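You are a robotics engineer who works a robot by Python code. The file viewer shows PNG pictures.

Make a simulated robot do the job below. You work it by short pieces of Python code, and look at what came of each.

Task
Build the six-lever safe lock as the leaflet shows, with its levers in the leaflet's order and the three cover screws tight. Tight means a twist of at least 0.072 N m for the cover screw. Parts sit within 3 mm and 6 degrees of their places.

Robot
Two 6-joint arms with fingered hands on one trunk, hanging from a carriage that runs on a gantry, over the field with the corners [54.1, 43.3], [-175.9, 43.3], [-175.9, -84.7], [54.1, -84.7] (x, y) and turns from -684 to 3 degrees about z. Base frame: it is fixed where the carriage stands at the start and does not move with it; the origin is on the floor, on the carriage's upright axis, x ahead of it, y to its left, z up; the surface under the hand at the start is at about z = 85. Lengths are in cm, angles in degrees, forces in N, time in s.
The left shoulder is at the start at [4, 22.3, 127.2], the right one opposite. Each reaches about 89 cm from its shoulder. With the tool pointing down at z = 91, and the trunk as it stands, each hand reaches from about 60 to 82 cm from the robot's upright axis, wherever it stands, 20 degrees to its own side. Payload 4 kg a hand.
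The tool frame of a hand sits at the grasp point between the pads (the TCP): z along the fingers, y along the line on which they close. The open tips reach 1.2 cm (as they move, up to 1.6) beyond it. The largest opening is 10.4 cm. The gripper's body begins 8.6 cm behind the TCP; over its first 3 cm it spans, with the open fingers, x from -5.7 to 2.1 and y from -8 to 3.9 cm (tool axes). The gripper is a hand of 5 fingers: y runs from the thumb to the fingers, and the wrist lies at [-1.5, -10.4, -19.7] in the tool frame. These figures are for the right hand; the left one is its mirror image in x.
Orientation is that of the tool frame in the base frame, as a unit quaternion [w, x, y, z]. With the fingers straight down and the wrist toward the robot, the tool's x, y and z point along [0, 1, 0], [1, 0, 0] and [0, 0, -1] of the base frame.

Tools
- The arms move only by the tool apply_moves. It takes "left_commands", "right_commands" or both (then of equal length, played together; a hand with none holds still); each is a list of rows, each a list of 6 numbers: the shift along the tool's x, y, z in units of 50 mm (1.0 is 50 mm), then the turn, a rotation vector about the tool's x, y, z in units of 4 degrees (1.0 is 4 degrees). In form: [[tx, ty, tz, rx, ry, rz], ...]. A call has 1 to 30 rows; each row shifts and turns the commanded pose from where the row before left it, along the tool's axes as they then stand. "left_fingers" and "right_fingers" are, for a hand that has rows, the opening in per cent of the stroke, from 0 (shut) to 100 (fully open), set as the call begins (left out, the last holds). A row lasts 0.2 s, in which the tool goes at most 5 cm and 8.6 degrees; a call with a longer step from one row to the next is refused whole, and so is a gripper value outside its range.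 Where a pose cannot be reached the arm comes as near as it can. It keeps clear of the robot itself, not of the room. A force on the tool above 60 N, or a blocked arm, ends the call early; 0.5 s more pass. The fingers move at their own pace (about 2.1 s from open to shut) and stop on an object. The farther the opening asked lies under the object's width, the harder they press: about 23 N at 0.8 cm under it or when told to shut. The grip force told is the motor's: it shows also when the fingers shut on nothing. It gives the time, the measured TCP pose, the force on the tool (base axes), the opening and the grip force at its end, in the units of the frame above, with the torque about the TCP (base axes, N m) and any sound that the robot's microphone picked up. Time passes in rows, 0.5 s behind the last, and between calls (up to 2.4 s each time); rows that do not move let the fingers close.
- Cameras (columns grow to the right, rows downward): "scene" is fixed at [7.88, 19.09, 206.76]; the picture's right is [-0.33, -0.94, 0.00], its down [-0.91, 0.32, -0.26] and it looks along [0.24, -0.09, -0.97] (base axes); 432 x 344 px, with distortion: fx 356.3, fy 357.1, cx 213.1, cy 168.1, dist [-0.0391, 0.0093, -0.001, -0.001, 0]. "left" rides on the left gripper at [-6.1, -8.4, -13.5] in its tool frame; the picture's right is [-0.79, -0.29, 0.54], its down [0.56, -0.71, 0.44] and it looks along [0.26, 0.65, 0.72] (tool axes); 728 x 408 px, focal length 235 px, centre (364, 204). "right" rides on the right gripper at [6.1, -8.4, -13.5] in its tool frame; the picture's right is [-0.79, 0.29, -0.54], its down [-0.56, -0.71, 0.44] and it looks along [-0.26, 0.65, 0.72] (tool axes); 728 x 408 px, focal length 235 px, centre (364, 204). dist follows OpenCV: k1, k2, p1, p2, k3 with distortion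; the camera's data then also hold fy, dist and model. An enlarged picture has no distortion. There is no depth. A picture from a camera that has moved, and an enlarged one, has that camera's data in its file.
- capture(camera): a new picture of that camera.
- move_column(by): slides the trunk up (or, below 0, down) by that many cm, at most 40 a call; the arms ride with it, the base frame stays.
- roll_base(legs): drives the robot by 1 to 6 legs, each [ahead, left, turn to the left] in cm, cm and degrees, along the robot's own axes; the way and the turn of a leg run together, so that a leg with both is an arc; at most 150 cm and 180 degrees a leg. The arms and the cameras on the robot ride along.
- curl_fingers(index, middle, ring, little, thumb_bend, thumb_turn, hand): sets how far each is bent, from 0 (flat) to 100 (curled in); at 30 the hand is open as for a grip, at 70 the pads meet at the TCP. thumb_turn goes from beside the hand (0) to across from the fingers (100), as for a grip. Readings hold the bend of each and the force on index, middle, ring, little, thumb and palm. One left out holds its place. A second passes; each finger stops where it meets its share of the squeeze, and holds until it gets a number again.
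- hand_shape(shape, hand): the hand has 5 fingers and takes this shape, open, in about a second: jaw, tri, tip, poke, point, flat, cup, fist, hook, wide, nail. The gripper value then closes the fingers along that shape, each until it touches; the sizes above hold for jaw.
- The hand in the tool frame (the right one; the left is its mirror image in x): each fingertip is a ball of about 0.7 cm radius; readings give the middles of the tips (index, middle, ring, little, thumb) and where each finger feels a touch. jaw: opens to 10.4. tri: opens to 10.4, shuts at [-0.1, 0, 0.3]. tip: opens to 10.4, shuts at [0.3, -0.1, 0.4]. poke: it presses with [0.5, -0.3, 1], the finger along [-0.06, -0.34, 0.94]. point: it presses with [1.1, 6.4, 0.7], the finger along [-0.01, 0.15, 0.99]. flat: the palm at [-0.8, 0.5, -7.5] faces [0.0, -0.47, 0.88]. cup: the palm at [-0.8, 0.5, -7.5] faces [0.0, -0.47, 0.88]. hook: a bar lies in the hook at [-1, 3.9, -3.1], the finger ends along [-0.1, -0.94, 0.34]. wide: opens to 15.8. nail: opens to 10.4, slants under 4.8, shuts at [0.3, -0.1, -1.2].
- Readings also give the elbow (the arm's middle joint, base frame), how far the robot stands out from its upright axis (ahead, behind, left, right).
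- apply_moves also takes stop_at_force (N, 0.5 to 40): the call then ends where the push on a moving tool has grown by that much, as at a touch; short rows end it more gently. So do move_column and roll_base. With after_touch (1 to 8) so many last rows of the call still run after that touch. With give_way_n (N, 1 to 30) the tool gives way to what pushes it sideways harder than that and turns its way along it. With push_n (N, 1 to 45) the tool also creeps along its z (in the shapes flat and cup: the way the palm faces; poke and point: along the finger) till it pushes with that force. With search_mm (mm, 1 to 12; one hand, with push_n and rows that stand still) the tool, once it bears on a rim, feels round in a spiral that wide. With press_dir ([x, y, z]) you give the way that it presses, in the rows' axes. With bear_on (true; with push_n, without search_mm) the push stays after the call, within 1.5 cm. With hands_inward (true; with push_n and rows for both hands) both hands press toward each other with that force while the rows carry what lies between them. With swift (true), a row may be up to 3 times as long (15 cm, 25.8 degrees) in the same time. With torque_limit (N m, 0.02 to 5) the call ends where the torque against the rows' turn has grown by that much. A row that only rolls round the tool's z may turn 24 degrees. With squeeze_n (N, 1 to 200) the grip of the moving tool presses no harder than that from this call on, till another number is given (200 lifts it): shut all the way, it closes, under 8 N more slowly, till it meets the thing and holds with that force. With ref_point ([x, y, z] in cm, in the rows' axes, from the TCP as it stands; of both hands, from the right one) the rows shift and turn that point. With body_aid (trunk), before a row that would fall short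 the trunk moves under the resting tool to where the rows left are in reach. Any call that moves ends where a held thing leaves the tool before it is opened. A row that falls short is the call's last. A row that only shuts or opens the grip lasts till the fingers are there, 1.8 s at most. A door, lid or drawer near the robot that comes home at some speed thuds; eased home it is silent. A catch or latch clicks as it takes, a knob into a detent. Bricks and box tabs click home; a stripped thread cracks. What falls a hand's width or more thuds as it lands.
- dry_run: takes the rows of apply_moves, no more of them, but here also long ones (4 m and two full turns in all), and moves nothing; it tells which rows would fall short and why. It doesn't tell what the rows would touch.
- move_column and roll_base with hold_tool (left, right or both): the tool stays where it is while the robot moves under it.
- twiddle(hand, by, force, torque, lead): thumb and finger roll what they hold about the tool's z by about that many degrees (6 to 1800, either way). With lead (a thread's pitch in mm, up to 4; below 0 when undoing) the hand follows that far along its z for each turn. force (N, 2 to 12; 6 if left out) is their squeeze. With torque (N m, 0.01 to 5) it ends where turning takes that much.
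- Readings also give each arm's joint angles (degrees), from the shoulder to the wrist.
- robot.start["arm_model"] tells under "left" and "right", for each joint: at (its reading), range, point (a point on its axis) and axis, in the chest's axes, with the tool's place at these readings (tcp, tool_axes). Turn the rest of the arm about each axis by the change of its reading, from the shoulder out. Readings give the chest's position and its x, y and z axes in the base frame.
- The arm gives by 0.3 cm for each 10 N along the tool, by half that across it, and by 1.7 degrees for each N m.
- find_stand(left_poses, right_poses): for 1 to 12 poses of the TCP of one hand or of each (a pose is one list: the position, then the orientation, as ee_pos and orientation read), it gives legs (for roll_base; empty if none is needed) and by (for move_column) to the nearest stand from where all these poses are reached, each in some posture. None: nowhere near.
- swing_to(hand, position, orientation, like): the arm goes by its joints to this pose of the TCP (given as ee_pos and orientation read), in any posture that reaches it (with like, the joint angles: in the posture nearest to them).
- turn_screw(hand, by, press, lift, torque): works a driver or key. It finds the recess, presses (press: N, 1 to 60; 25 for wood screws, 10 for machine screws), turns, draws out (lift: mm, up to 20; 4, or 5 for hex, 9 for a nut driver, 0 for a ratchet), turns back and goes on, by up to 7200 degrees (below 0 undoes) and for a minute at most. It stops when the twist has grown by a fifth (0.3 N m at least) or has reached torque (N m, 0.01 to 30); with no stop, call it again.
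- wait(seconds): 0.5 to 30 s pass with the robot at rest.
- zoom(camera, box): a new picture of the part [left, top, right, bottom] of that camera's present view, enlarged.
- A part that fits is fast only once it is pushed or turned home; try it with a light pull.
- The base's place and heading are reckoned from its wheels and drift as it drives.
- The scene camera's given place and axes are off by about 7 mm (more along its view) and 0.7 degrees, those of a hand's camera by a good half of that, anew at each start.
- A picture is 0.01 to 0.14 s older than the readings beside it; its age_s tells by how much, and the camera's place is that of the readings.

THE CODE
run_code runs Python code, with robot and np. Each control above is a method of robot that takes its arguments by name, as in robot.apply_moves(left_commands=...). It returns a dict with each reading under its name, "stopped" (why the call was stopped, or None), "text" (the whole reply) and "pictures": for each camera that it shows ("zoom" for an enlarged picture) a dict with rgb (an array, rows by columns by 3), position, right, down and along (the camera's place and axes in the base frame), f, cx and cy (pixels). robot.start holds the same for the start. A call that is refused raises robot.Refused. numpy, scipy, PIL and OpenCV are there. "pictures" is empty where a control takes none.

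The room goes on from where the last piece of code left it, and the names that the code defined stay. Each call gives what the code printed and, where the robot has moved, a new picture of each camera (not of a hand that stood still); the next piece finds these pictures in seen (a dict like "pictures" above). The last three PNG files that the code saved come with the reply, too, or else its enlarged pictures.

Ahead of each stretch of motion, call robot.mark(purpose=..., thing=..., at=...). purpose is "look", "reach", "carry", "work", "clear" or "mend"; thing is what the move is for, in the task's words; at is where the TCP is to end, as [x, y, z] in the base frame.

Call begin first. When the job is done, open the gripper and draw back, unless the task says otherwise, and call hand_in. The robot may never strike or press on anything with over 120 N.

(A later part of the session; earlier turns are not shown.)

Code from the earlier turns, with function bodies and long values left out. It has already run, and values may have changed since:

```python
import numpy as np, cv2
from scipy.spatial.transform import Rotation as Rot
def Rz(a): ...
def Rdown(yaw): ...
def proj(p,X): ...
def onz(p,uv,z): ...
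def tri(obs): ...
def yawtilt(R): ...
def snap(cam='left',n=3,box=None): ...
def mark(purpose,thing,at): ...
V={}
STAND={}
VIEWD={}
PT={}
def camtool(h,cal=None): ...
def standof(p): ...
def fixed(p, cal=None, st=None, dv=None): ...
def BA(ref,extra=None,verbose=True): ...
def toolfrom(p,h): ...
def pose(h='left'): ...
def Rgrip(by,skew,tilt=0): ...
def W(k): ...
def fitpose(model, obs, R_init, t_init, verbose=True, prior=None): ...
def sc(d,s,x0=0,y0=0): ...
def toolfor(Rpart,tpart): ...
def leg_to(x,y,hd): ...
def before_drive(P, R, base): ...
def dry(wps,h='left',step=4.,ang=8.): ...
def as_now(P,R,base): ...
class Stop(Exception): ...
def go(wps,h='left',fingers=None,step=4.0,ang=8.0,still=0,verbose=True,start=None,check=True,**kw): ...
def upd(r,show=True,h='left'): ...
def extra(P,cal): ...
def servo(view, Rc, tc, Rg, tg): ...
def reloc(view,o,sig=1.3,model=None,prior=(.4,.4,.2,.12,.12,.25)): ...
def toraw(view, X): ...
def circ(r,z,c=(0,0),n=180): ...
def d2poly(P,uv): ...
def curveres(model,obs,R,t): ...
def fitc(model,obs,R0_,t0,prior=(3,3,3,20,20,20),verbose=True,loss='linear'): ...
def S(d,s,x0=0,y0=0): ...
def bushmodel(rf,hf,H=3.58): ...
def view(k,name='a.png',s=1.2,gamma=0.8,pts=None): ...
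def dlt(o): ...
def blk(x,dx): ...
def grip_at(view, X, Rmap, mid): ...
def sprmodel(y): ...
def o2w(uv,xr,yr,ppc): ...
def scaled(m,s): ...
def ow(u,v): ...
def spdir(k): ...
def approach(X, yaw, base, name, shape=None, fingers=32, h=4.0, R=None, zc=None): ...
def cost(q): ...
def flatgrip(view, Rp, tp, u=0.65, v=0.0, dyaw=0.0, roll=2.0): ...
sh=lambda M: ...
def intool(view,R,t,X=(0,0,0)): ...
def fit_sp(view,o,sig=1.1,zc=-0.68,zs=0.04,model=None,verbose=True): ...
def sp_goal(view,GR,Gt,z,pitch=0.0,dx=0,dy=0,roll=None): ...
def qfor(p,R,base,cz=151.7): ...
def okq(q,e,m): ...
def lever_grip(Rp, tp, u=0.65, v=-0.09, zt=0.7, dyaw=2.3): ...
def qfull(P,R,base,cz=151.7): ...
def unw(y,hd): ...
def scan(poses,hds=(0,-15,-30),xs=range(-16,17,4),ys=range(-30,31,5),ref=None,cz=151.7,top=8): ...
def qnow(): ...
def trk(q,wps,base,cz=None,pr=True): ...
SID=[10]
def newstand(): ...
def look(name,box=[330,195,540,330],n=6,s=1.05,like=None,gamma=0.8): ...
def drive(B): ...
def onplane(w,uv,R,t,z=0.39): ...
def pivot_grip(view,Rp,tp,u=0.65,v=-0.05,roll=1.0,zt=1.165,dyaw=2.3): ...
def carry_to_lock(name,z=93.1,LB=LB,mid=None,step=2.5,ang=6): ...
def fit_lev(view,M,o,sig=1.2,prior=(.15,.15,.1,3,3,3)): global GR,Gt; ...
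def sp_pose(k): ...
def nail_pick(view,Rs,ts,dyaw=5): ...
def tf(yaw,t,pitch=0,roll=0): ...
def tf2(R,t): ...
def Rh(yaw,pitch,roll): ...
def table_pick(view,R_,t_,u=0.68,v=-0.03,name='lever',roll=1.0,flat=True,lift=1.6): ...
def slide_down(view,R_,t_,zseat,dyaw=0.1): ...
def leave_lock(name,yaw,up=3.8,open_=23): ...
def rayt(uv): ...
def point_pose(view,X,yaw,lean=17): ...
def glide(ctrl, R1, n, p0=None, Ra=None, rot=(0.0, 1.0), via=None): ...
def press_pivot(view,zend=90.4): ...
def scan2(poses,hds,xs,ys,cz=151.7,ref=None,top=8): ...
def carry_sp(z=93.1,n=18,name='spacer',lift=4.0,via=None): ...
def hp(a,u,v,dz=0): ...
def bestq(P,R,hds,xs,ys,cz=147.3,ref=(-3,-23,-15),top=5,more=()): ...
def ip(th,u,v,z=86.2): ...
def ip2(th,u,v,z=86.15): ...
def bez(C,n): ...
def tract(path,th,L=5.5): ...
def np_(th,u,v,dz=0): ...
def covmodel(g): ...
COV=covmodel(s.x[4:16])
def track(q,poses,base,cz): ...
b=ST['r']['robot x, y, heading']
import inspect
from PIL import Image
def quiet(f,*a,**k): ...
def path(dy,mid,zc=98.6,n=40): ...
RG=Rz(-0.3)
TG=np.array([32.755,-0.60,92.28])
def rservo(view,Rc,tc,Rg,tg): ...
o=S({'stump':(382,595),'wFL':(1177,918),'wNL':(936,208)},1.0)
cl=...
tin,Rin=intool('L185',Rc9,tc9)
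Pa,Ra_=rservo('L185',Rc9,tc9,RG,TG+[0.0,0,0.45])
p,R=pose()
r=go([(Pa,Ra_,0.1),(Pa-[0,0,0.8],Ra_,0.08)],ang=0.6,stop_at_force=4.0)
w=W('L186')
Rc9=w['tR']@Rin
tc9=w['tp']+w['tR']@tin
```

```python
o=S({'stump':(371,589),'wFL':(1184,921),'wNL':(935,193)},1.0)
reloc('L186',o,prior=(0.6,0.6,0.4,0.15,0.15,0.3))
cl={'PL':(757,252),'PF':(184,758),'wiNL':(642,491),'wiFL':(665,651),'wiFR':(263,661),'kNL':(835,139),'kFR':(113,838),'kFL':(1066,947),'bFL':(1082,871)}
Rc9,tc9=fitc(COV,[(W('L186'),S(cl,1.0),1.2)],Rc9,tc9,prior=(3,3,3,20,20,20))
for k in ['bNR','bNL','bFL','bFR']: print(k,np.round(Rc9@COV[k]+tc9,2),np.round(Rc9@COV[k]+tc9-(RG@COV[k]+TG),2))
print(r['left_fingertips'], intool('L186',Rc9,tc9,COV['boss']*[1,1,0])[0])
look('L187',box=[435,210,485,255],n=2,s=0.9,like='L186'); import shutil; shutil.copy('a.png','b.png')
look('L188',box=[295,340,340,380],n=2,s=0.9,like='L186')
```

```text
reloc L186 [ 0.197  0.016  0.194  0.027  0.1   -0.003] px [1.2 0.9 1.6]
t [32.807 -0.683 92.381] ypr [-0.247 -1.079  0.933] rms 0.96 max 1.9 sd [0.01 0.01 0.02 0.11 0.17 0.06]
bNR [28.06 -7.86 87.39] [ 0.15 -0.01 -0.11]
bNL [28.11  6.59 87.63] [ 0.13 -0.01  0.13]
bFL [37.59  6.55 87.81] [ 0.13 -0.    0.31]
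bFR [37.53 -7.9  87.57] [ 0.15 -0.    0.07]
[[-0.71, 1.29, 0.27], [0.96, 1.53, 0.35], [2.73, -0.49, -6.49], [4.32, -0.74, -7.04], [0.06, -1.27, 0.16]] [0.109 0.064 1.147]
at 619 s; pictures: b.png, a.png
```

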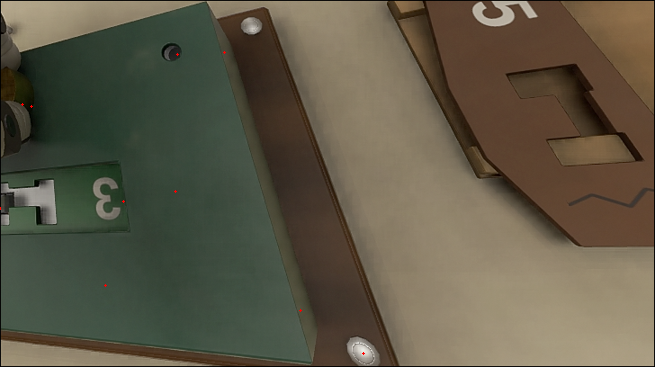

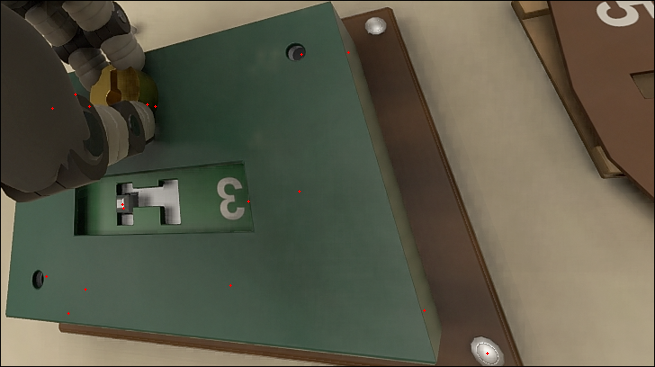

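```python
p,R=pose()
mark('work','cover',p+[0,0,-0.3])
r=robot.apply_moves(left_commands=[[0]*6]*8,squeeze_n=5,push_n=7,bear_on=True); upd(r)
print(r['left_fingertips'],r['left_finger forces'], r.get('left_touch'),r['left_wrist_torque'])
look('L189',box=[270,170,630,408],n=4,s=1.0,like='L186')
view('L189',s=1.0,pts=[RG@COV[k]+TG for k in COV]+[PT[k] for k in ['stump','cFL','wFL','wNL','PL','PF']])
```

```text
t=620.6 stop=None pos=[29.71, -1.26, 93.22] ypr=[-160.1    2.5    2.4] F=[-1.35, 0.65, 3.31] open=1.46 grip=4.4
  | left_still pressing with: 7
  | left_touch: [[-0.34, 1.1, 0.44], [0.63, 1.24, 0.98], -, -, [0.0, -0.97, 0.25]]
  | stops so far: 1
[[-0.74, 1.42, 0.46], [0.96, 1.53, 0.35], [2.7, -0.4, -6.38], [4.32, -0.74, -7.04], [-0.07, -1.34, 0.33]] [2.8, 4.4, 0.0, 0.0, 4.6, 0.0] [[-0.34, 1.1, 0.44], [0.63, 1.24, 0.98], None, None, [0.0, -0.97, 0.25]] [-0.04, 0.03, 0.01]
at 621 s; pictures: scene, a.png
```

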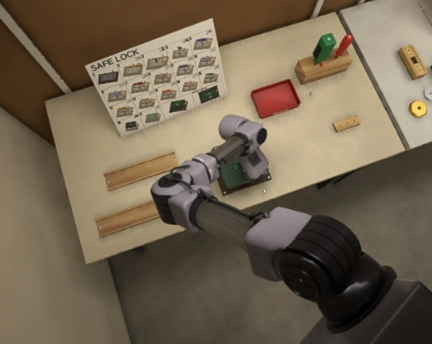

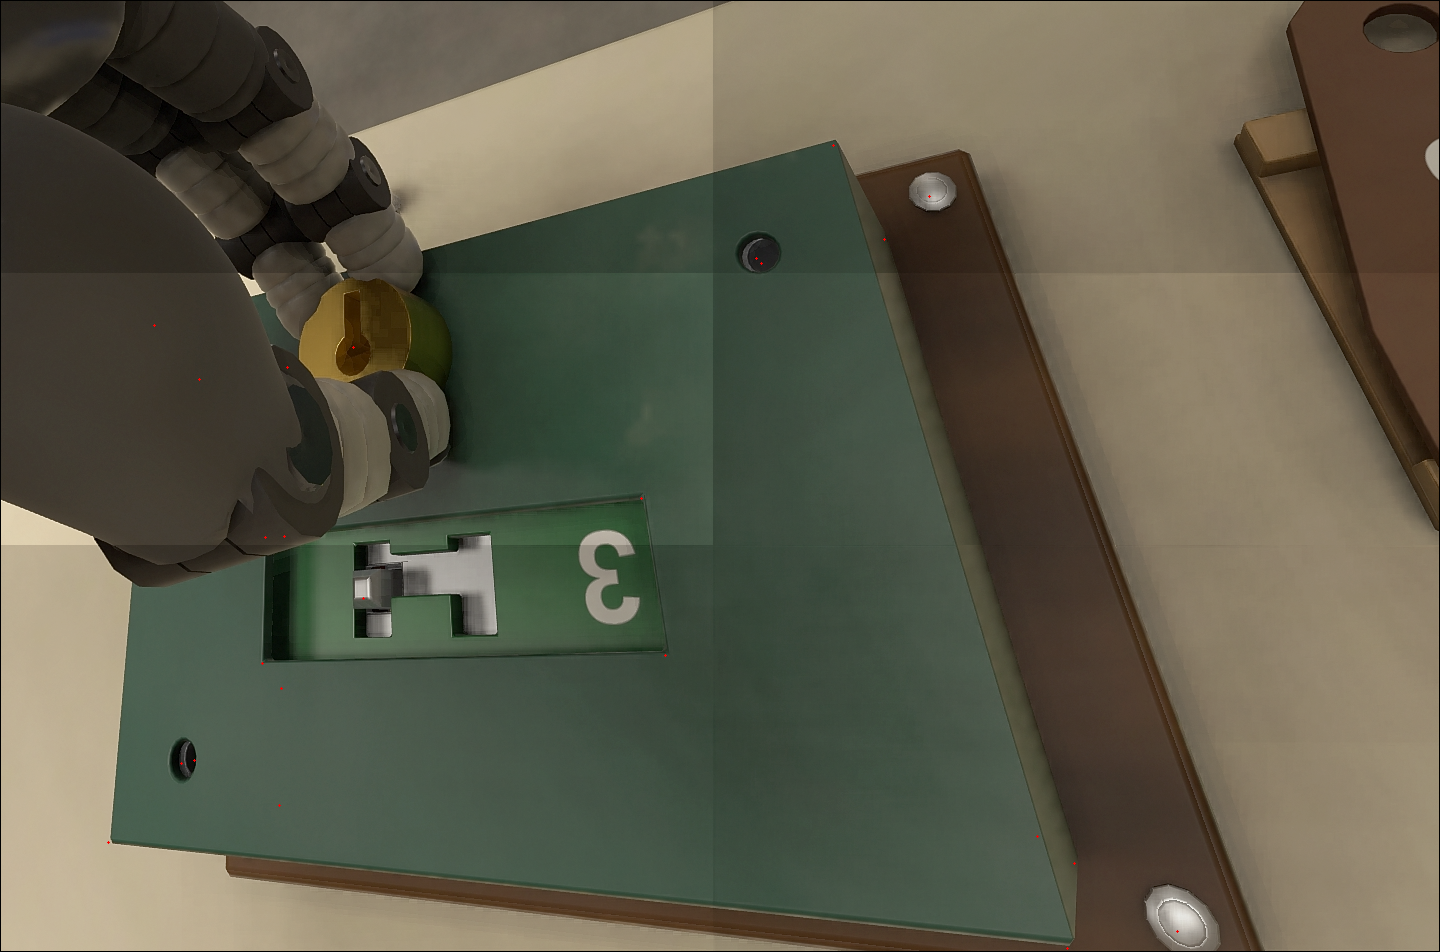

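```python
o=S({'stump':(362,589),'wFL':(1183,922),'wNL':(932,191)},1.0)
reloc('L189',o,prior=(0.6,0.6,0.4,0.3,0.3,0.3))
cl={'PL':(759,253),'PF':(183,760),'wiNL':(644,493),'wiFL':(668,653),'wiFR':(261,662),'kNL':(836,140),'kFR':(110,841),'kFL':(1072,946),'bFL':(1078,863)}
Rc9,tc9=fitc(COV,[(W('L189'),S(cl,1.0),1.2)],Rc9,tc9,prior=(3,3,3,20,20,20))
for k in ['bNR','bNL','bFL','bFR']: print(k,np.round(Rc9@COV[k]+tc9,2),np.round(Rc9@COV[k]+tc9-(RG@COV[k]+TG),2))
def zz(box,name,w=1100,gamma=0.6,cam='left'):
    z=robot.zoom(camera=cam,box=box)['pictures']['zoom']; a=(z['rgb']/255.)**gamma*255
    im=Image.fromarray(a.astype(np.uint8)); im=im.resize((w,int(w*im.size[1]/im.size[0])),Image.LANCZOS); im.save(name); return z
z1=zz([435,219,485,247],'a.png'); z2=zz([291,346,341,374],'b.png'); z3=zz([480,340,600,408],'c.png')
```

```text
reloc L189 [ 0.334 -0.086  0.08   0.224  0.318 -0.023] px [1.8 1.5 2.2]
t [32.844 -0.642 92.214] ypr [-0.34   0.122  0.3  ] rms 0.70 max 1.5 sd [0.01 0.01 0.02 0.11 0.17 0.05]
bNR [27.98 -7.87 87.41] [ 0.07 -0.01 -0.09]
bNL [28.06  6.59 87.48] [ 0.08 -0.01 -0.02]
bFL [37.54  6.53 87.46] [ 0.08 -0.02 -0.04]
bFR [37.45 -7.92 87.39] [ 0.07 -0.02 -0.11]
at 621 s; pictures: a.png, b.png, c.png
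```

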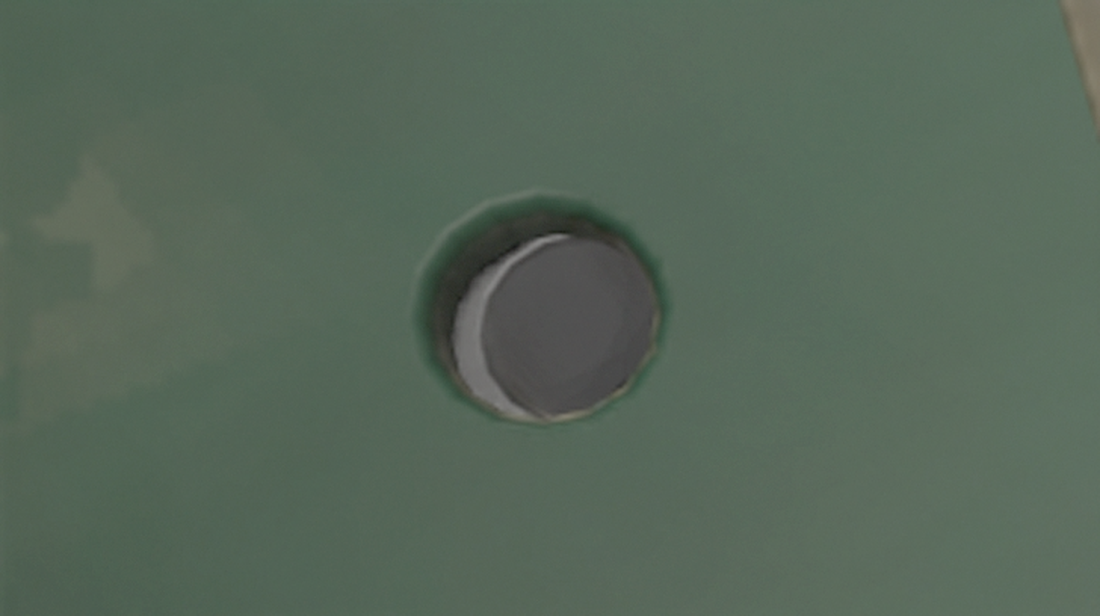

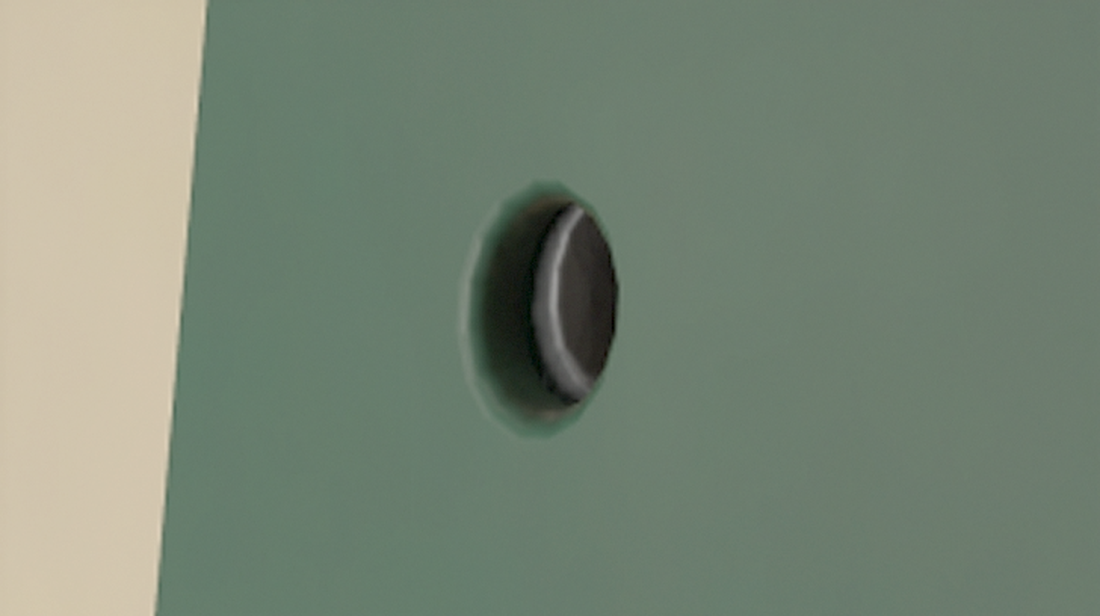

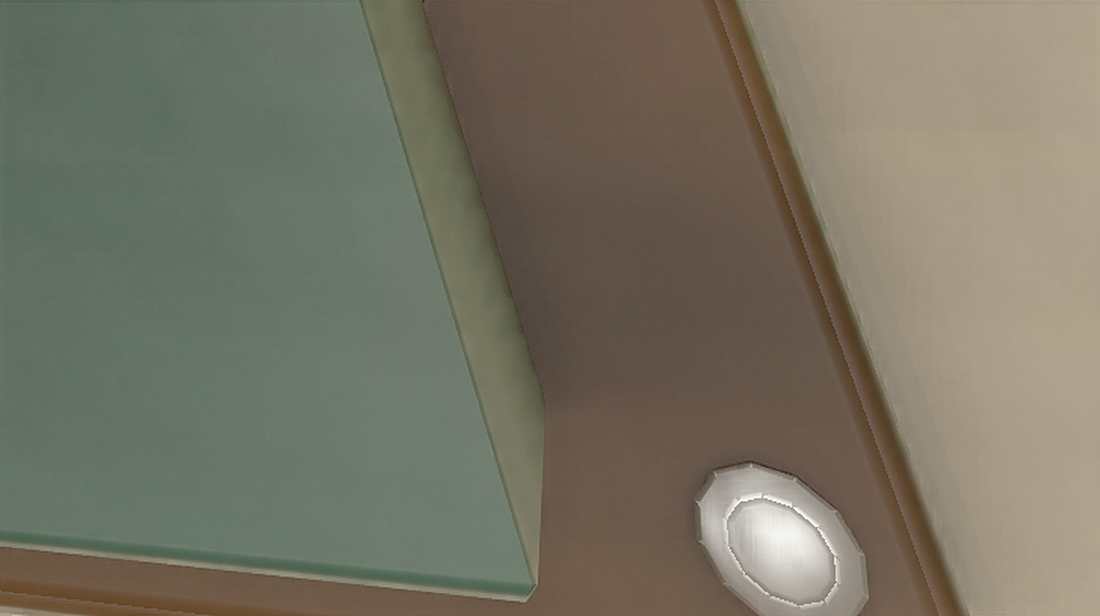

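```python
RCOV,TCOV=Rc9.copy(),tc9.copy()
for k in ['L162','L163','L164','L166','L169','S41']:
    print(k,V[k]['rgb'].shape,np.round(V[k]['position'],1),V[k]['f'])
Image.fromarray(V['L163']['rgb']).resize((1400,int(1400*V['L163']['rgb'].shape[0]/V['L163']['rgb'].shape[1]))).save('a.png')
z=zz([285,20,365,90],'b.png',cam='scene',gamma=0.8)
z=zz([85,15,235,140],'c.png',cam='scene',gamma=1.0)
```

```text
L162 (1232, 1280, 3) [ 24.  -23.8 108.7] 941.0
L163 (800, 1050, 3) [ 24.  -23.8 108.7] 1176.3
L164 (1232, 1280, 3) [ 23.6 -23.3 104.5] 941.0
L166 (1232, 1280, 3) [ 23.8 -23.1 104.7] 941.0
L169 (1232, 1280, 3) [ 30.8 -26.6 105. ] 941.0
S41 (379, 432, 3) [  7.9  19.1 206.8] 1407.9
at 621 s; pictures: a.png, b.png, c.png
```

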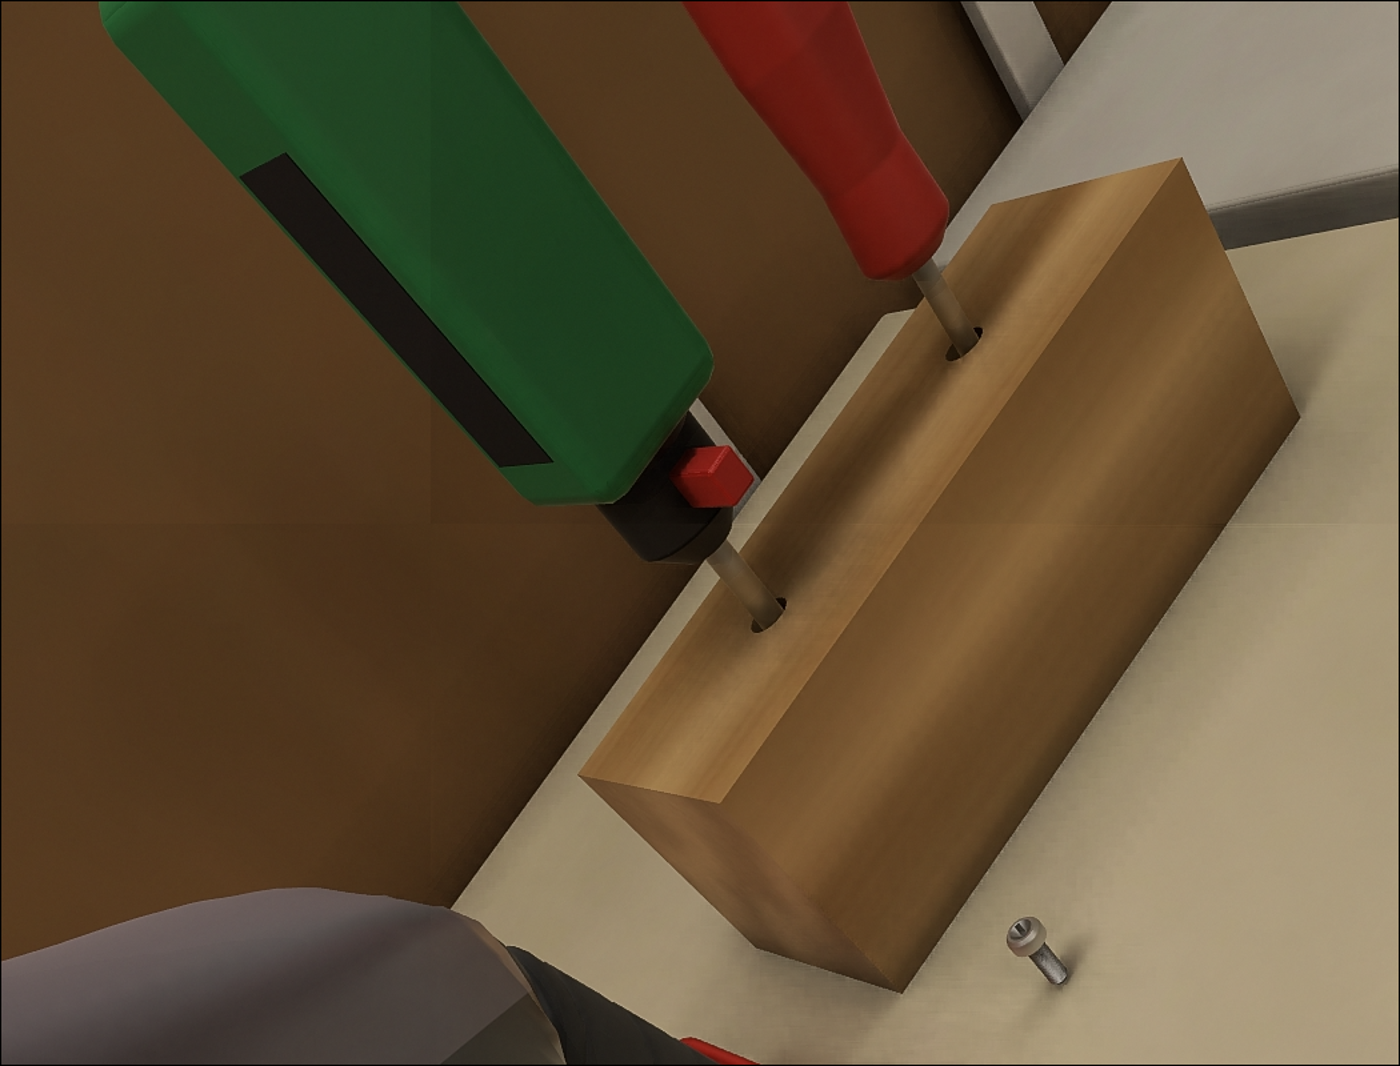

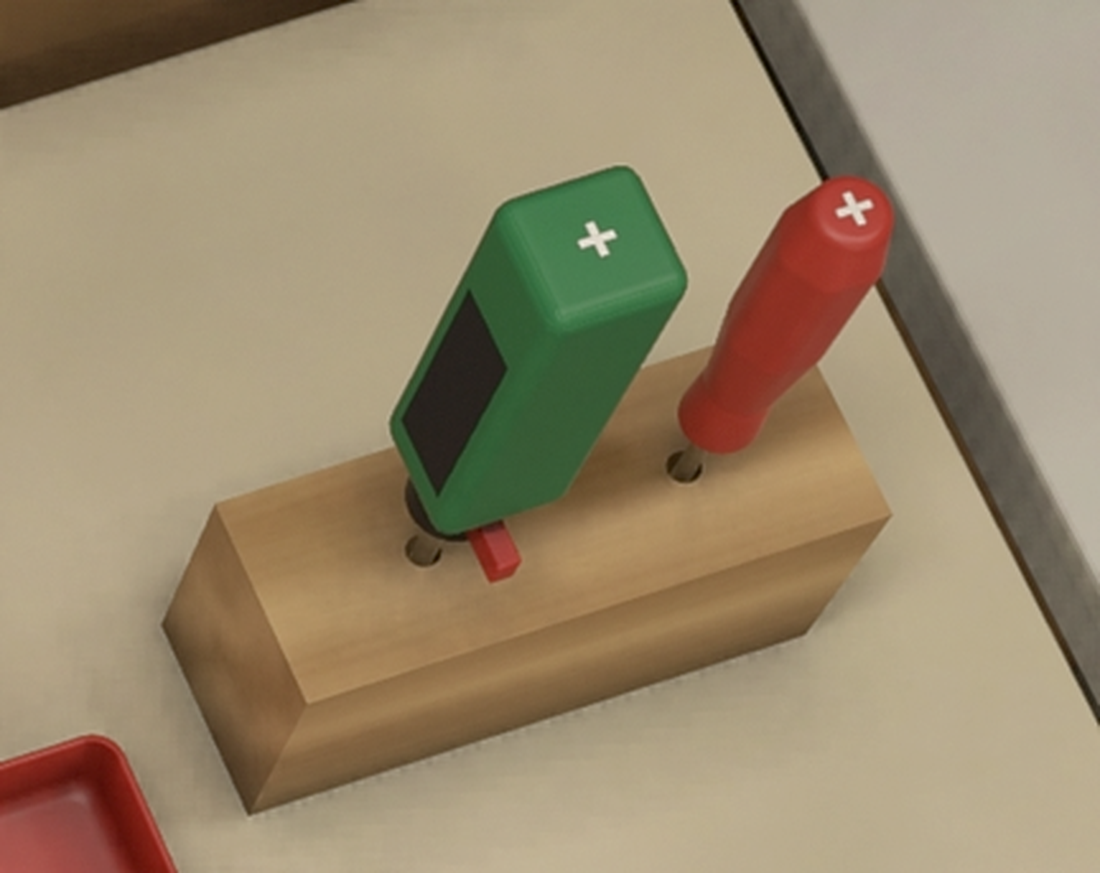

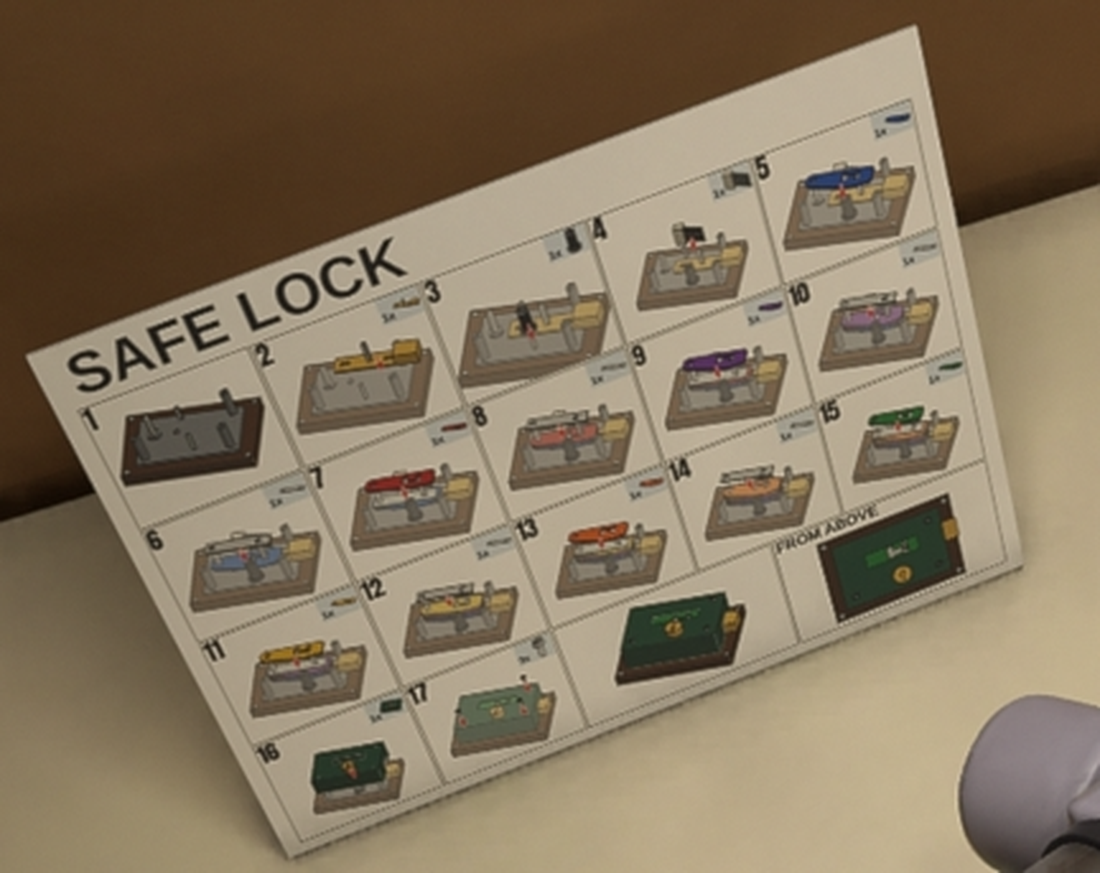

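```python
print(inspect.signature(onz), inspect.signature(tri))
for k,s,h,t in (('L173',0.8,(757,141),(773,181)),('L175',0.8,(776,191),(790,226))):
    w=W(k); print(k,np.round(onz(w,np.array(h)/s,87.0),2),np.round(onz(w,np.array(t)/s,85.42),2))
print(b, r['robot x, y, heading'])
o=qfull(np.array([23.2,-5.6,86.9]),Rdown(50),b,153.7); print(o)
```

```text
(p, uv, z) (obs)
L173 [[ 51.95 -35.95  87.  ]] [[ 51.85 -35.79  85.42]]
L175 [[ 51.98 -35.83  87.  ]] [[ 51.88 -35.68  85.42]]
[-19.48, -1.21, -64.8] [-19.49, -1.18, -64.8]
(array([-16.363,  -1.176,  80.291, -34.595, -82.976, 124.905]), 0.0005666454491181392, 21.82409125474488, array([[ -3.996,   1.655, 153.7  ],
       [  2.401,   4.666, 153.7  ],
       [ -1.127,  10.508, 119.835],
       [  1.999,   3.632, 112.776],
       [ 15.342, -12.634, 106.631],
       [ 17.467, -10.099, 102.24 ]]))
at 621 s; pictures: none, as the robot has not moved
```

```python
import time
PT['scr3']=np.array([52.0,-35.8,87.05])
def evalstand(B,cz,poses):
    out=[]
    for P,R in poses:
        o=qfull(np.array(P,float),R,B,cz)
        if o is None or o[1]>0.05: return None
        out.append((o[2],o[0][1],o[0][4],o[0][2]))
    return np.array(out)
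HOL={'PN':(29.40,-6.42),'PF':(36.17,-6.26),'PL':(29.45,5.13)}
def plist(psi1,psi2,psi3,psid):
    L=[((23.2,-5.6,86.9),Rdown(psi1)),((23.2,-5.6,97),Rdown(psi1)),((*HOL['PN'],93.4),Rdown(psi1)),
       ((46.4,-13.6,86.9),Rdown(psi2)),((*HOL['PL'],93.4),Rdown(psi2)),((52,-35.8,86.9),Rdown(psi3)),((*HOL['PF'],93.4),Rdown(psi3))]
    if psid is not None: L+=[((60.5,-39.5,103),Rdown(psid)),((60.5,-39.5,113),Rdown(psid))]+[((*HOL[k],112),Rdown(psid)) for k in HOL]
    return L
t0=time.time()
for cz in (147.3,153.7):
    print(cz); print(evalstand(b,cz,plist(50,10,0,None)[:5]))
print(time.time()-t0)
res=[]
for hd in (-64.8,-45,-30):
  for x in (-20,-14,-8):
    for y in (-40,-30,-20,-10):
        e=evalstand([x,y,hd],153.7,plist(45,20,10,0))
        if e is not None: res.append((round(e[:,0].min()),hd,x,y,round(e[:,1].min()),round(e[:,2].max()),round(e[:,3].min()),round(e[:,3].max())))
print(time.time()-t0)
for a in sorted(res,reverse=True): print(a)
```

```text
147.3
[[  21.519   -1.481  -92.565   95.486]
 [   7.709   -1.819 -107.291  114.88 ]
 [  10.901    8.51  -104.099  104.21 ]
 [  44.661   21.661  -62.087   71.476]
 [  14.844   27.68   -68.173  116.744]]
153.7
[[ 21.824  -1.176 -82.976  80.291]
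 [ 17.06   -1.641 -97.94  103.144]
 [ 21.418   6.819 -93.582  91.149]
 [ 41.205  18.205 -48.601  51.374]
 [ 21.797  20.406 -58.875 102.459]]
0.3752567768096924
9.89986777305603
at 621 s; pictures: none, as the robot has not moved
```

```python
def table(B,cz,poses):
    s=''
    for P,R in poses:
        o=qfull(np.array(P,float),R,B,cz)
        s+=(' [--]' if o is None or o[1]>0.05 else ' [%d J2=%d J4=%d J6=%d]'%(o[2],o[0][1],o[0][2],o[0][4]))
    return s
for B in ([-19.5,-1.2,-64.8],[-10,-10,-64.8],[-5,-15,-64.8],[-8,-25,-45],[-3,-23,-15],[-10,-40,-15]):
    print(B); print('  ',table(B,153.7,plist(45,20,10,None)))
    for cz in (153.7,162):
      print('  drv',cz,table(B,cz,plist(45,20,10,0)[7:]))
```

```text
[-19.5, -1.2, -64.8]
    [21 J2=-1 J4=81 J6=-79] [20 J2=-1 J4=103 J6=-94] [24 J2=6 J4=92 J6=-90] [40 J2=17 J4=47 J6=-54] [24 J2=18 J4=102 J6=-66] [--] [41 J2=18 J4=92 J6=-66]
  drv 153.7  [--] [--] [7 J2=24 J4=136 J6=-92] [12 J2=55 J4=131 J6=-85] [--]
  drv 162  [--] [--] [22 J2=16 J4=121 J6=-77] [28 J2=31 J4=115 J6=-75] [4 J2=39 J4=124 J6=-65]
[-10, -10, -64.8]
    [14 J2=-8 J4=89 J6=-72] [9 J2=-13 J4=112 J6=-81] [21 J2=-1 J4=103 J6=-84] [38 J2=15 J4=74 J6=-60] [7 J2=10 J4=104 J6=-55] [25 J2=7 J4=27 J6=-47] [24 J2=13 J4=103 J6=-60]
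  drv 153.7  [39 J2=16 J4=56 J6=-65] [32 J2=18 J4=74 J6=-82] [--] [--] [--]
  drv 162  [25 J2=13 J4=27 J6=-45] [39 J2=16 J4=60 J6=-68] [11 J2=3 J4=128 J6=-63] [12 J2=25 J4=126 J6=-68] [--]
[-5, -15, -64.8]
    [10 J2=-12 J4=90 J6=-65] [3 J2=-19 J4=113 J6=-71] [17 J2=-5 J4=106 J6=-77] [36 J2=13 J4=82 J6=-59] [--] [29 J2=6 J4=53 J6=-56] [14 J2=9 J4=105 J6=-55]
  drv 153.7  [39 J2=16 J4=77 J6=-73] [25 J2=20 J4=93 J6=-89] [--] [--] [--]
  drv 162  [36 J2=13 J4=58 J6=-57] [38 J2=17 J4=80 J6=-76] [--] [0 J2=18 J4=127 J6=-60] [--]
[-8, -25, -45]
    [20 J2=-2 J4=90 J6=-57] [14 J2=-4 J4=114 J6=-67] [24 J2=4 J4=105 J6=-69] [36 J2=13 J4=75 J6=-49] [2 J2=47 J4=111 J6=54] [23 J2=0 J4=45 J6=-45] [21 J2=19 J4=102 J6=-46]
  drv 153.7  [27 J2=4 J4=67 J6=-63] [28 J2=5 J4=83 J6=-80] [--] [--] [--]
  drv 162  [27 J2=4 J4=46 J6=-47] [27 J2=4 J4=71 J6=-66] [1 J2=22 J4=126 J6=-49] [5 J2=39 J4=123 J6=-53] [--]
[-3, -23, -15]
    [7 J2=-15 J4=84 J6=-44] [--] [3 J2=-19 J4=96 J6=-53] [12 J2=-10 J4=60 J6=-39] [28 J2=6 J4=104 J6=-41] [--] [14 J2=-8 J4=99 J6=-43]
  drv 153.7  [--] [--] [--] [8 J2=-13 J4=135 J6=-77] [1 J2=40 J4=142 J6=-57]
  drv 162  [--] [--] [5 J2=-17 J4=128 J6=-54] [13 J2=-9 J4=122 J6=-61] [15 J2=21 J4=128 J6=-48]
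[-10, -40, -15]
    [32 J2=9 J4=84 J6=-45] [29 J2=13 J4=109 J6=-61] [35 J2=12 J4=96 J6=-58] [31 J2=8 J4=55 J6=-34] [31 J2=36 J4=90 J6=-30] [12 J2=-7 J4=14 J6=-24] [44 J2=21 J4=92 J6=-41]
  drv 153.7  [12 J2=-10 J4=44 J6=-48] [10 J2=-12 J4=63 J6=-66] [--] [19 J2=71 J4=124 J6=-46] [--]
  drv 162  [--] [12 J2=-10 J4=48 J6=-51] [23 J2=41 J4=119 J6=-44] [30 J2=38 J4=113 J6=-49] [--]
at 621 s; pictures: none, as the robot has not moved
```

```python
p,R=pose()
mark('clear','cover',p+[0,0,2.5])
Rs=Rdown(20)
A=np.array([46.4,-13.6,91.5])-Rs@np.array([0.11,0.17,0])
p1=p+[0,0,2.4]
wps=glide([p1+[0,0,4.5],np.array([40,-10,100.0]),A+[0,0,6],A],Rz(-60)@Rs,30,p0=p1,Ra=R)
# turn the long way round (through -90), so build the orientations by yaw
y0,pi0,ro0=yawtilt(R); n=30; w2=[]
for i,(P,_,st) in enumerate(wps):
    x=(i+1)/n; a=np.clip(x/0.97,0,1); a=0.45*a+0.55*(3*a*a-2*a**3)
    Rt=Rz(y0).T@R; tilt=Rot.from_matrix(Rdown(0).T@Rt).as_rotvec()
    w2.append((P,Rdown(y0+(20-y0)*a)@Rot.from_rotvec(tilt*(1-a)).as_matrix(),5.0))
print([int(yawtilt(w_[1])[0]) for w_ in w2]); print([round(w_[0][2],1) for w_ in w2])
trk(qnow(),[(p1,R)]+w2,b,153.7)
r=go([(p+[0,0,0.1],R,0.1),(p+[0,0,0.15],R,0.1),(p+[0,0,0.5],R,0.4),(p1,R,1.0)],fingers=30,squeeze_n=200)
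mark('reach','cover screw',A-[0,0,4.6])
r=go(w2,fingers=20,ang=8.5)
print(r['left_fingertips'])
look('L190',box=[290,170,470,350],n=5,s=1.1,like='L175')
view('L190',s=1.1,pts=[PT['scr2'],PT['scr2']-[0,0,1.6]])
```

```text
[-157, -153, -148, -143, -138, -132, -126, -119, -112, -105, -97, -90, -82, -74, -66, -58, -50, -43, -35, -28, -21, -14, -8, -2, 3, 8, 12, 16, 19, 19]
[np.float64(95.8), np.float64(96.0), np.float64(96.3), np.float64(96.7), np.float64(97.1), np.float64(97.4), np.float64(97.8), np.float64(98.1), np.float64(98.4), np.float64(98.6), np.float64(98.8), np.float64(98.8), np.float64(98.8), np.float64(98.8), np.float64(98.6), np.float64(98.3), np.float64(98.0), np.float64(97.6), np.float64(97.1), np.float64(96.6), np.float64(96.1), np.float64(95.5), np.float64(94.8), np.float64(94.2), np.float64(93.6), np.float64(93.1), np.float64(92.6), np.float64(92.1), np.float64(91.8), np.float64(91.5)]
q [  3.  19.  63. -20. -65.  92.] margin 19 J2min 19 err 0.00 ymax 27 maxstep 15
t=623.1 stop=None pos=[29.93, -1.21, 95.49] ypr=[-159.9    2.5    2.4] F=[-0.4, 0.4, -0.1] open=3.25 grip=0.0
  | stops so far: 1
t=629.5 stop=None pos=[46.16, -13.61, 91.43] ypr=[20.1 -0.1  0.2] F=[0.0, -0.6, 1.4] open=1.85 grip=0.1
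  | stops so far: 1
[[-0.68, 1.75, 0.35], [1.02, 1.71, 0.36], [2.65, -0.7, -5.43], [4.21, -1.02, -6.17], [-0.04, -1.84, 0.25]]
at 629 s; pictures: scene, left, a.png
```

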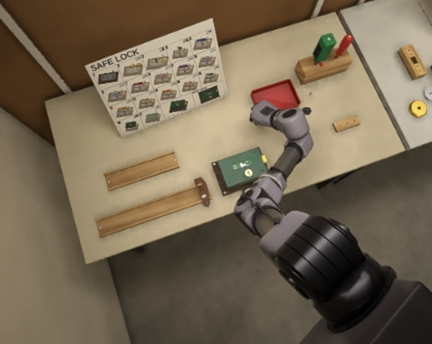

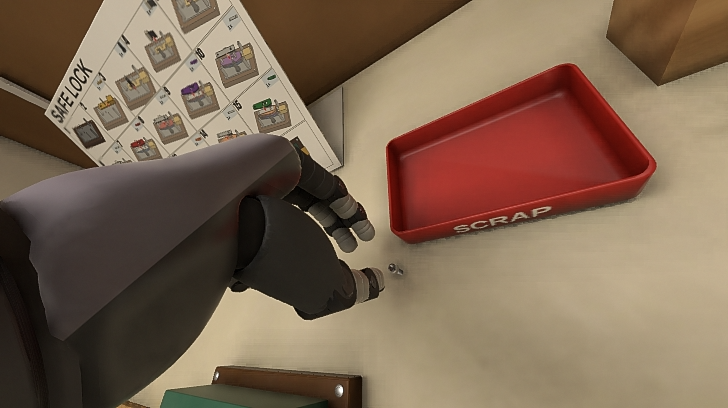

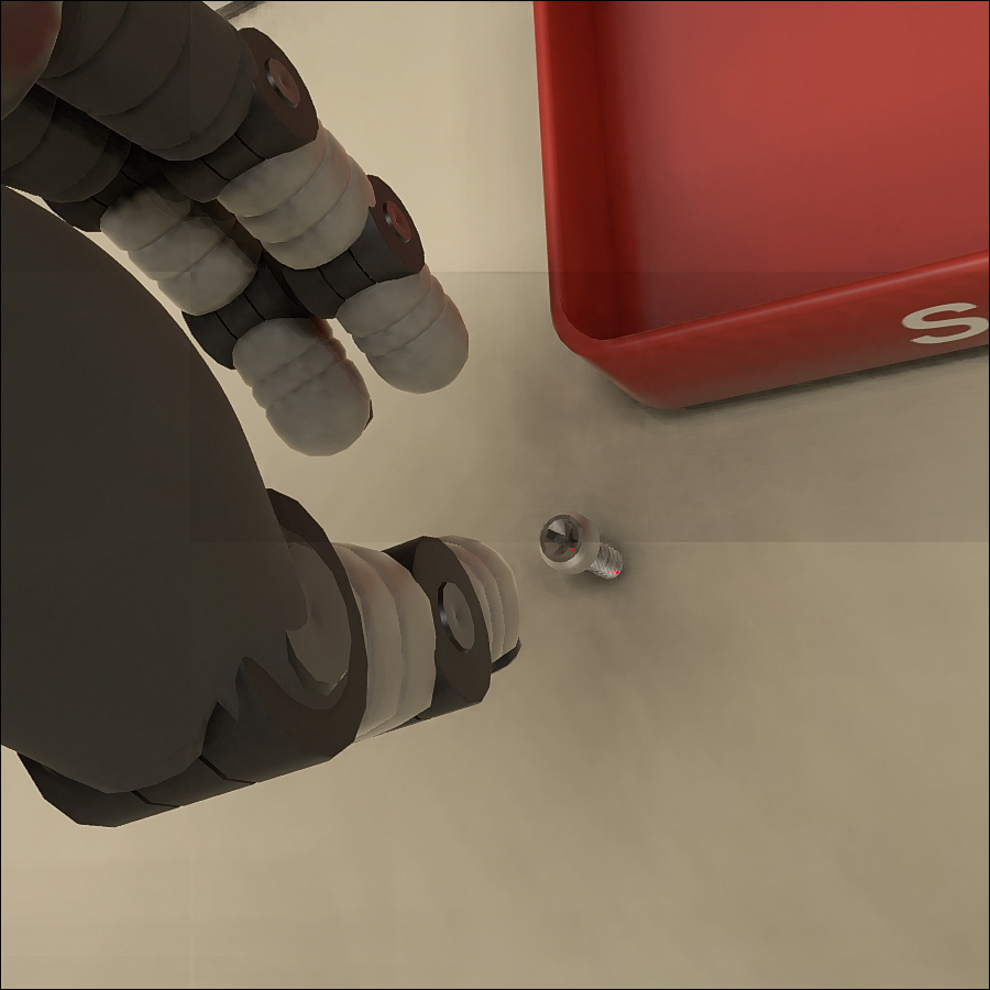

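```python
w=W('L190')
H=onz(w,np.array([561,536])/1.1,87.05)[0]; T=onz(w,np.array([612,567])/1.1,85.45)[0]
print(H,T, w['tR'].T@(H-w['tp']), w['tR'].T@(T-w['tp']))
for uv,z in (((670,408),85.45),((575,345),88.0),((575,345),87.5),((552,310),88.0)):
    X=onz(w,np.array(uv)/1.1,z)[0]; print('tray',np.round(X,2),np.round(w['tR'].T@(X-w['tp']),2))
z=zz([380,255,412,283],'b.png',gamma=0.8)
look('L191',box=[190,340,400,408],n=4,s=1.3,like='L175')
```

```text
[ 46.642 -13.458  87.05 ] [ 46.516 -13.552  85.45 ] [-0.07   0.308  4.535] [-0.12   0.153  6.135]
tray [ 48.97 -14.81  85.45] [-2.15  2.02  6.13]
tray [ 49.25 -14.35  88.  ] [-1.8   2.45  3.58]
tray [ 49.5  -14.12  87.5 ] [-1.67  2.76  4.09]
tray [ 49.94 -13.99  88.  ] [-1.7   3.23  3.59]
at 629 s; pictures: b.png, a.png
```

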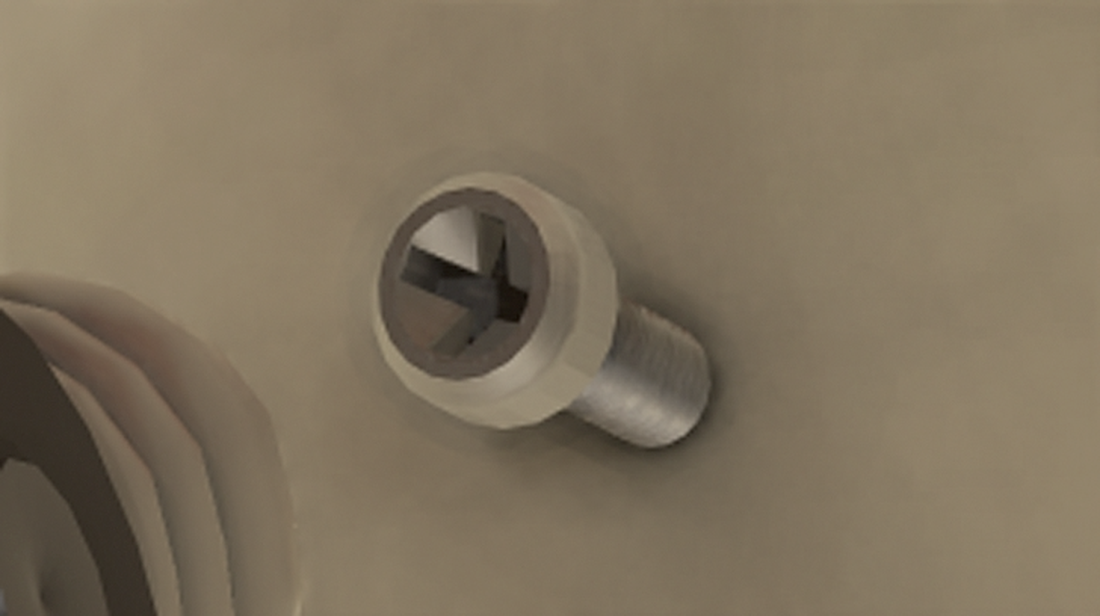

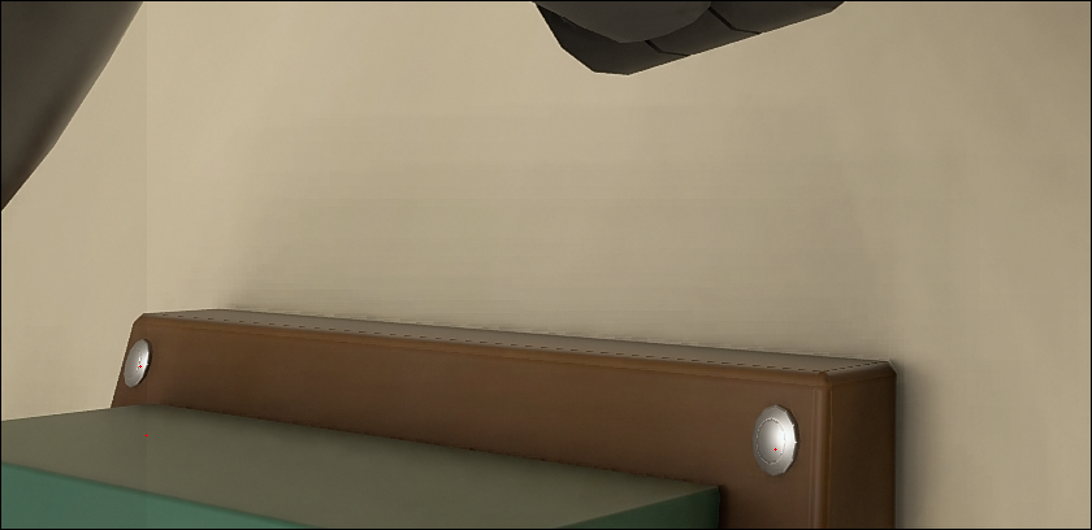

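```python
reloc('L191',S({'wFL':(137,363),'wFR':(775,440)},1.3),prior=(0.4,0.4,0.3,0.15,0.15,0.25))
VIEWD['L190']=VIEWD['L191'].copy()
V['Z1']=dict(V['L190']); V['Z1'].update({k:z[k] for k in ['rgb','position','right','down','along','f','cx','cy']}); VIEWD['Z1']=VIEWD['L190'].copy()
w=W('Z1'); sc=1100/z['rgb'].shape[1]; print(z['rgb'].shape,z['f'],sc)
w1_=W('L191'); Xc=onz(w1_,np.array([826,374])/1.3,87.45)[0]; print('wood corner',Xc)
for zt in (85.2,85.35,85.5): print(zt,proj(w1_,[[Xc[0],Xc[1],zt]])*1.3)
from PIL import ImageDraw
def drawscrew(w,sc,X,zt,L=1.2,k=0.38,name='a.png',axis=np.array([0,0,1.0]),gamma=0.8):
    im=Image.fromarray(((w['rgb']/255.)**gamma*255).astype(np.uint8)); im=im.resize((int(im.size[0]*sc),int(im.size[1]*sc)),Image.LANCZOS); d=ImageDraw.Draw(im)
    th=np.linspace(0,2*np.pi,40); u=np.cross(axis,[1,0,0]); u/=np.linalg.norm(u); v=np.cross(axis,u)
    for rr,h in ((0.25,0),(0.48,L),(0.48,L+0.2),(0.36,L+k)):
        P=np.array([X[0],X[1],zt])+h*axis+rr*(np.outer(np.cos(th),u)+np.outer(np.sin(th),v))
        d.line([tuple(q) for q in proj(w,P)*sc],fill=(255,0,0))
    im.save(name)
H=onz(w,np.array([464,283])/sc,85.4+1.58)[0]; print(H)
drawscrew(w,sc,H,85.4)
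print(w['tR'].T@(H-w['tp']))
```

```text
reloc L191 [-0.127  0.105  0.047 -0.006  0.003 -0.115] px [0.2 0.2]
(408, 728, 3) 3428.0 1.510989010989011
wood corner [38.828 -9.645 87.45 ]
85.2 [[912.211 360.24 ]]
85.35 [[906.927 361.084]]
85.5 [[901.581 361.937]]
[ 46.433 -13.435  86.98 ]
[-0.097  0.229  4.441]
at 629 s; pictures: a.png
```

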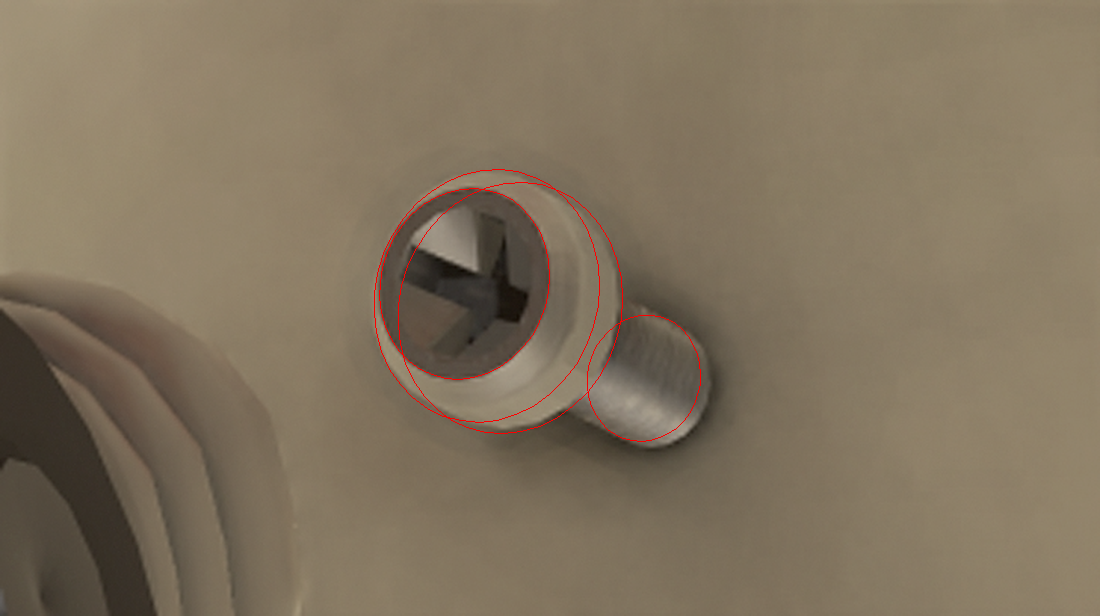

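```python
ZT=85.47; HS=1.67; MIDSC=np.array([0.03,0.02,-0.03])
H=onz(W('Z1'),np.array([464,283])/sc,ZT+HS)[0]; print(H)
def rgrip(view,X,Rmap,mid):
    P,R=grip_at(view,X,Rmap,mid); p0,R0_=V[view]['tp'],V[view]['tR']; p,Rn=pose()
    return p+Rn@R0_.T@(P-p0), Rn@R0_.T@R
Xg=np.array([H[0],H[1],ZT+1.4])
Pa,Ra_=rgrip('L190',Xg,Rdown(40),MIDSC); print(Pa,pose()[0])
wps=glide([Pa+[0,0,3.0],Pa+[0,0,0.45]],Ra_,9,rot=(0,0.65))
r=go(wps,ang=8.5,still=1)
def zv(name,box,like,w=1100,gamma=0.8):
    V[name]=snap('left',2,box=[340,240,380,270]); z=robot.zoom(camera='left',box=box)['pictures']['zoom']
    V[name].update({k:z[k] for k in ['rgb','position','right','down','along','f','cx','cy']}); V[name]['stand']=SID[0]; STAND.setdefault(SID[0],np.zeros(3))
    if like: VIEWD[name]=VIEWD[like].copy()
    return w/z['rgb'].shape[1]
sc=zv('Z2',[310,220,430,300],'L190')
drawscrew(W('Z2'),sc,H,ZT,L=1.3,k=0.37)
```

```text
[ 46.382 -13.513  87.14 ]
[ 46.514 -13.653  86.793] [ 46.307 -13.545  91.374]
t=631.7 stop=None pos=[46.46, -13.77, 87.18] ypr=[40.1  0.1 -0.2] F=[0.3, 0.5, 0.4] open=1.85 grip=0.1
  | stops so far: 1
at 632 s; pictures: scene, left, a.png
```

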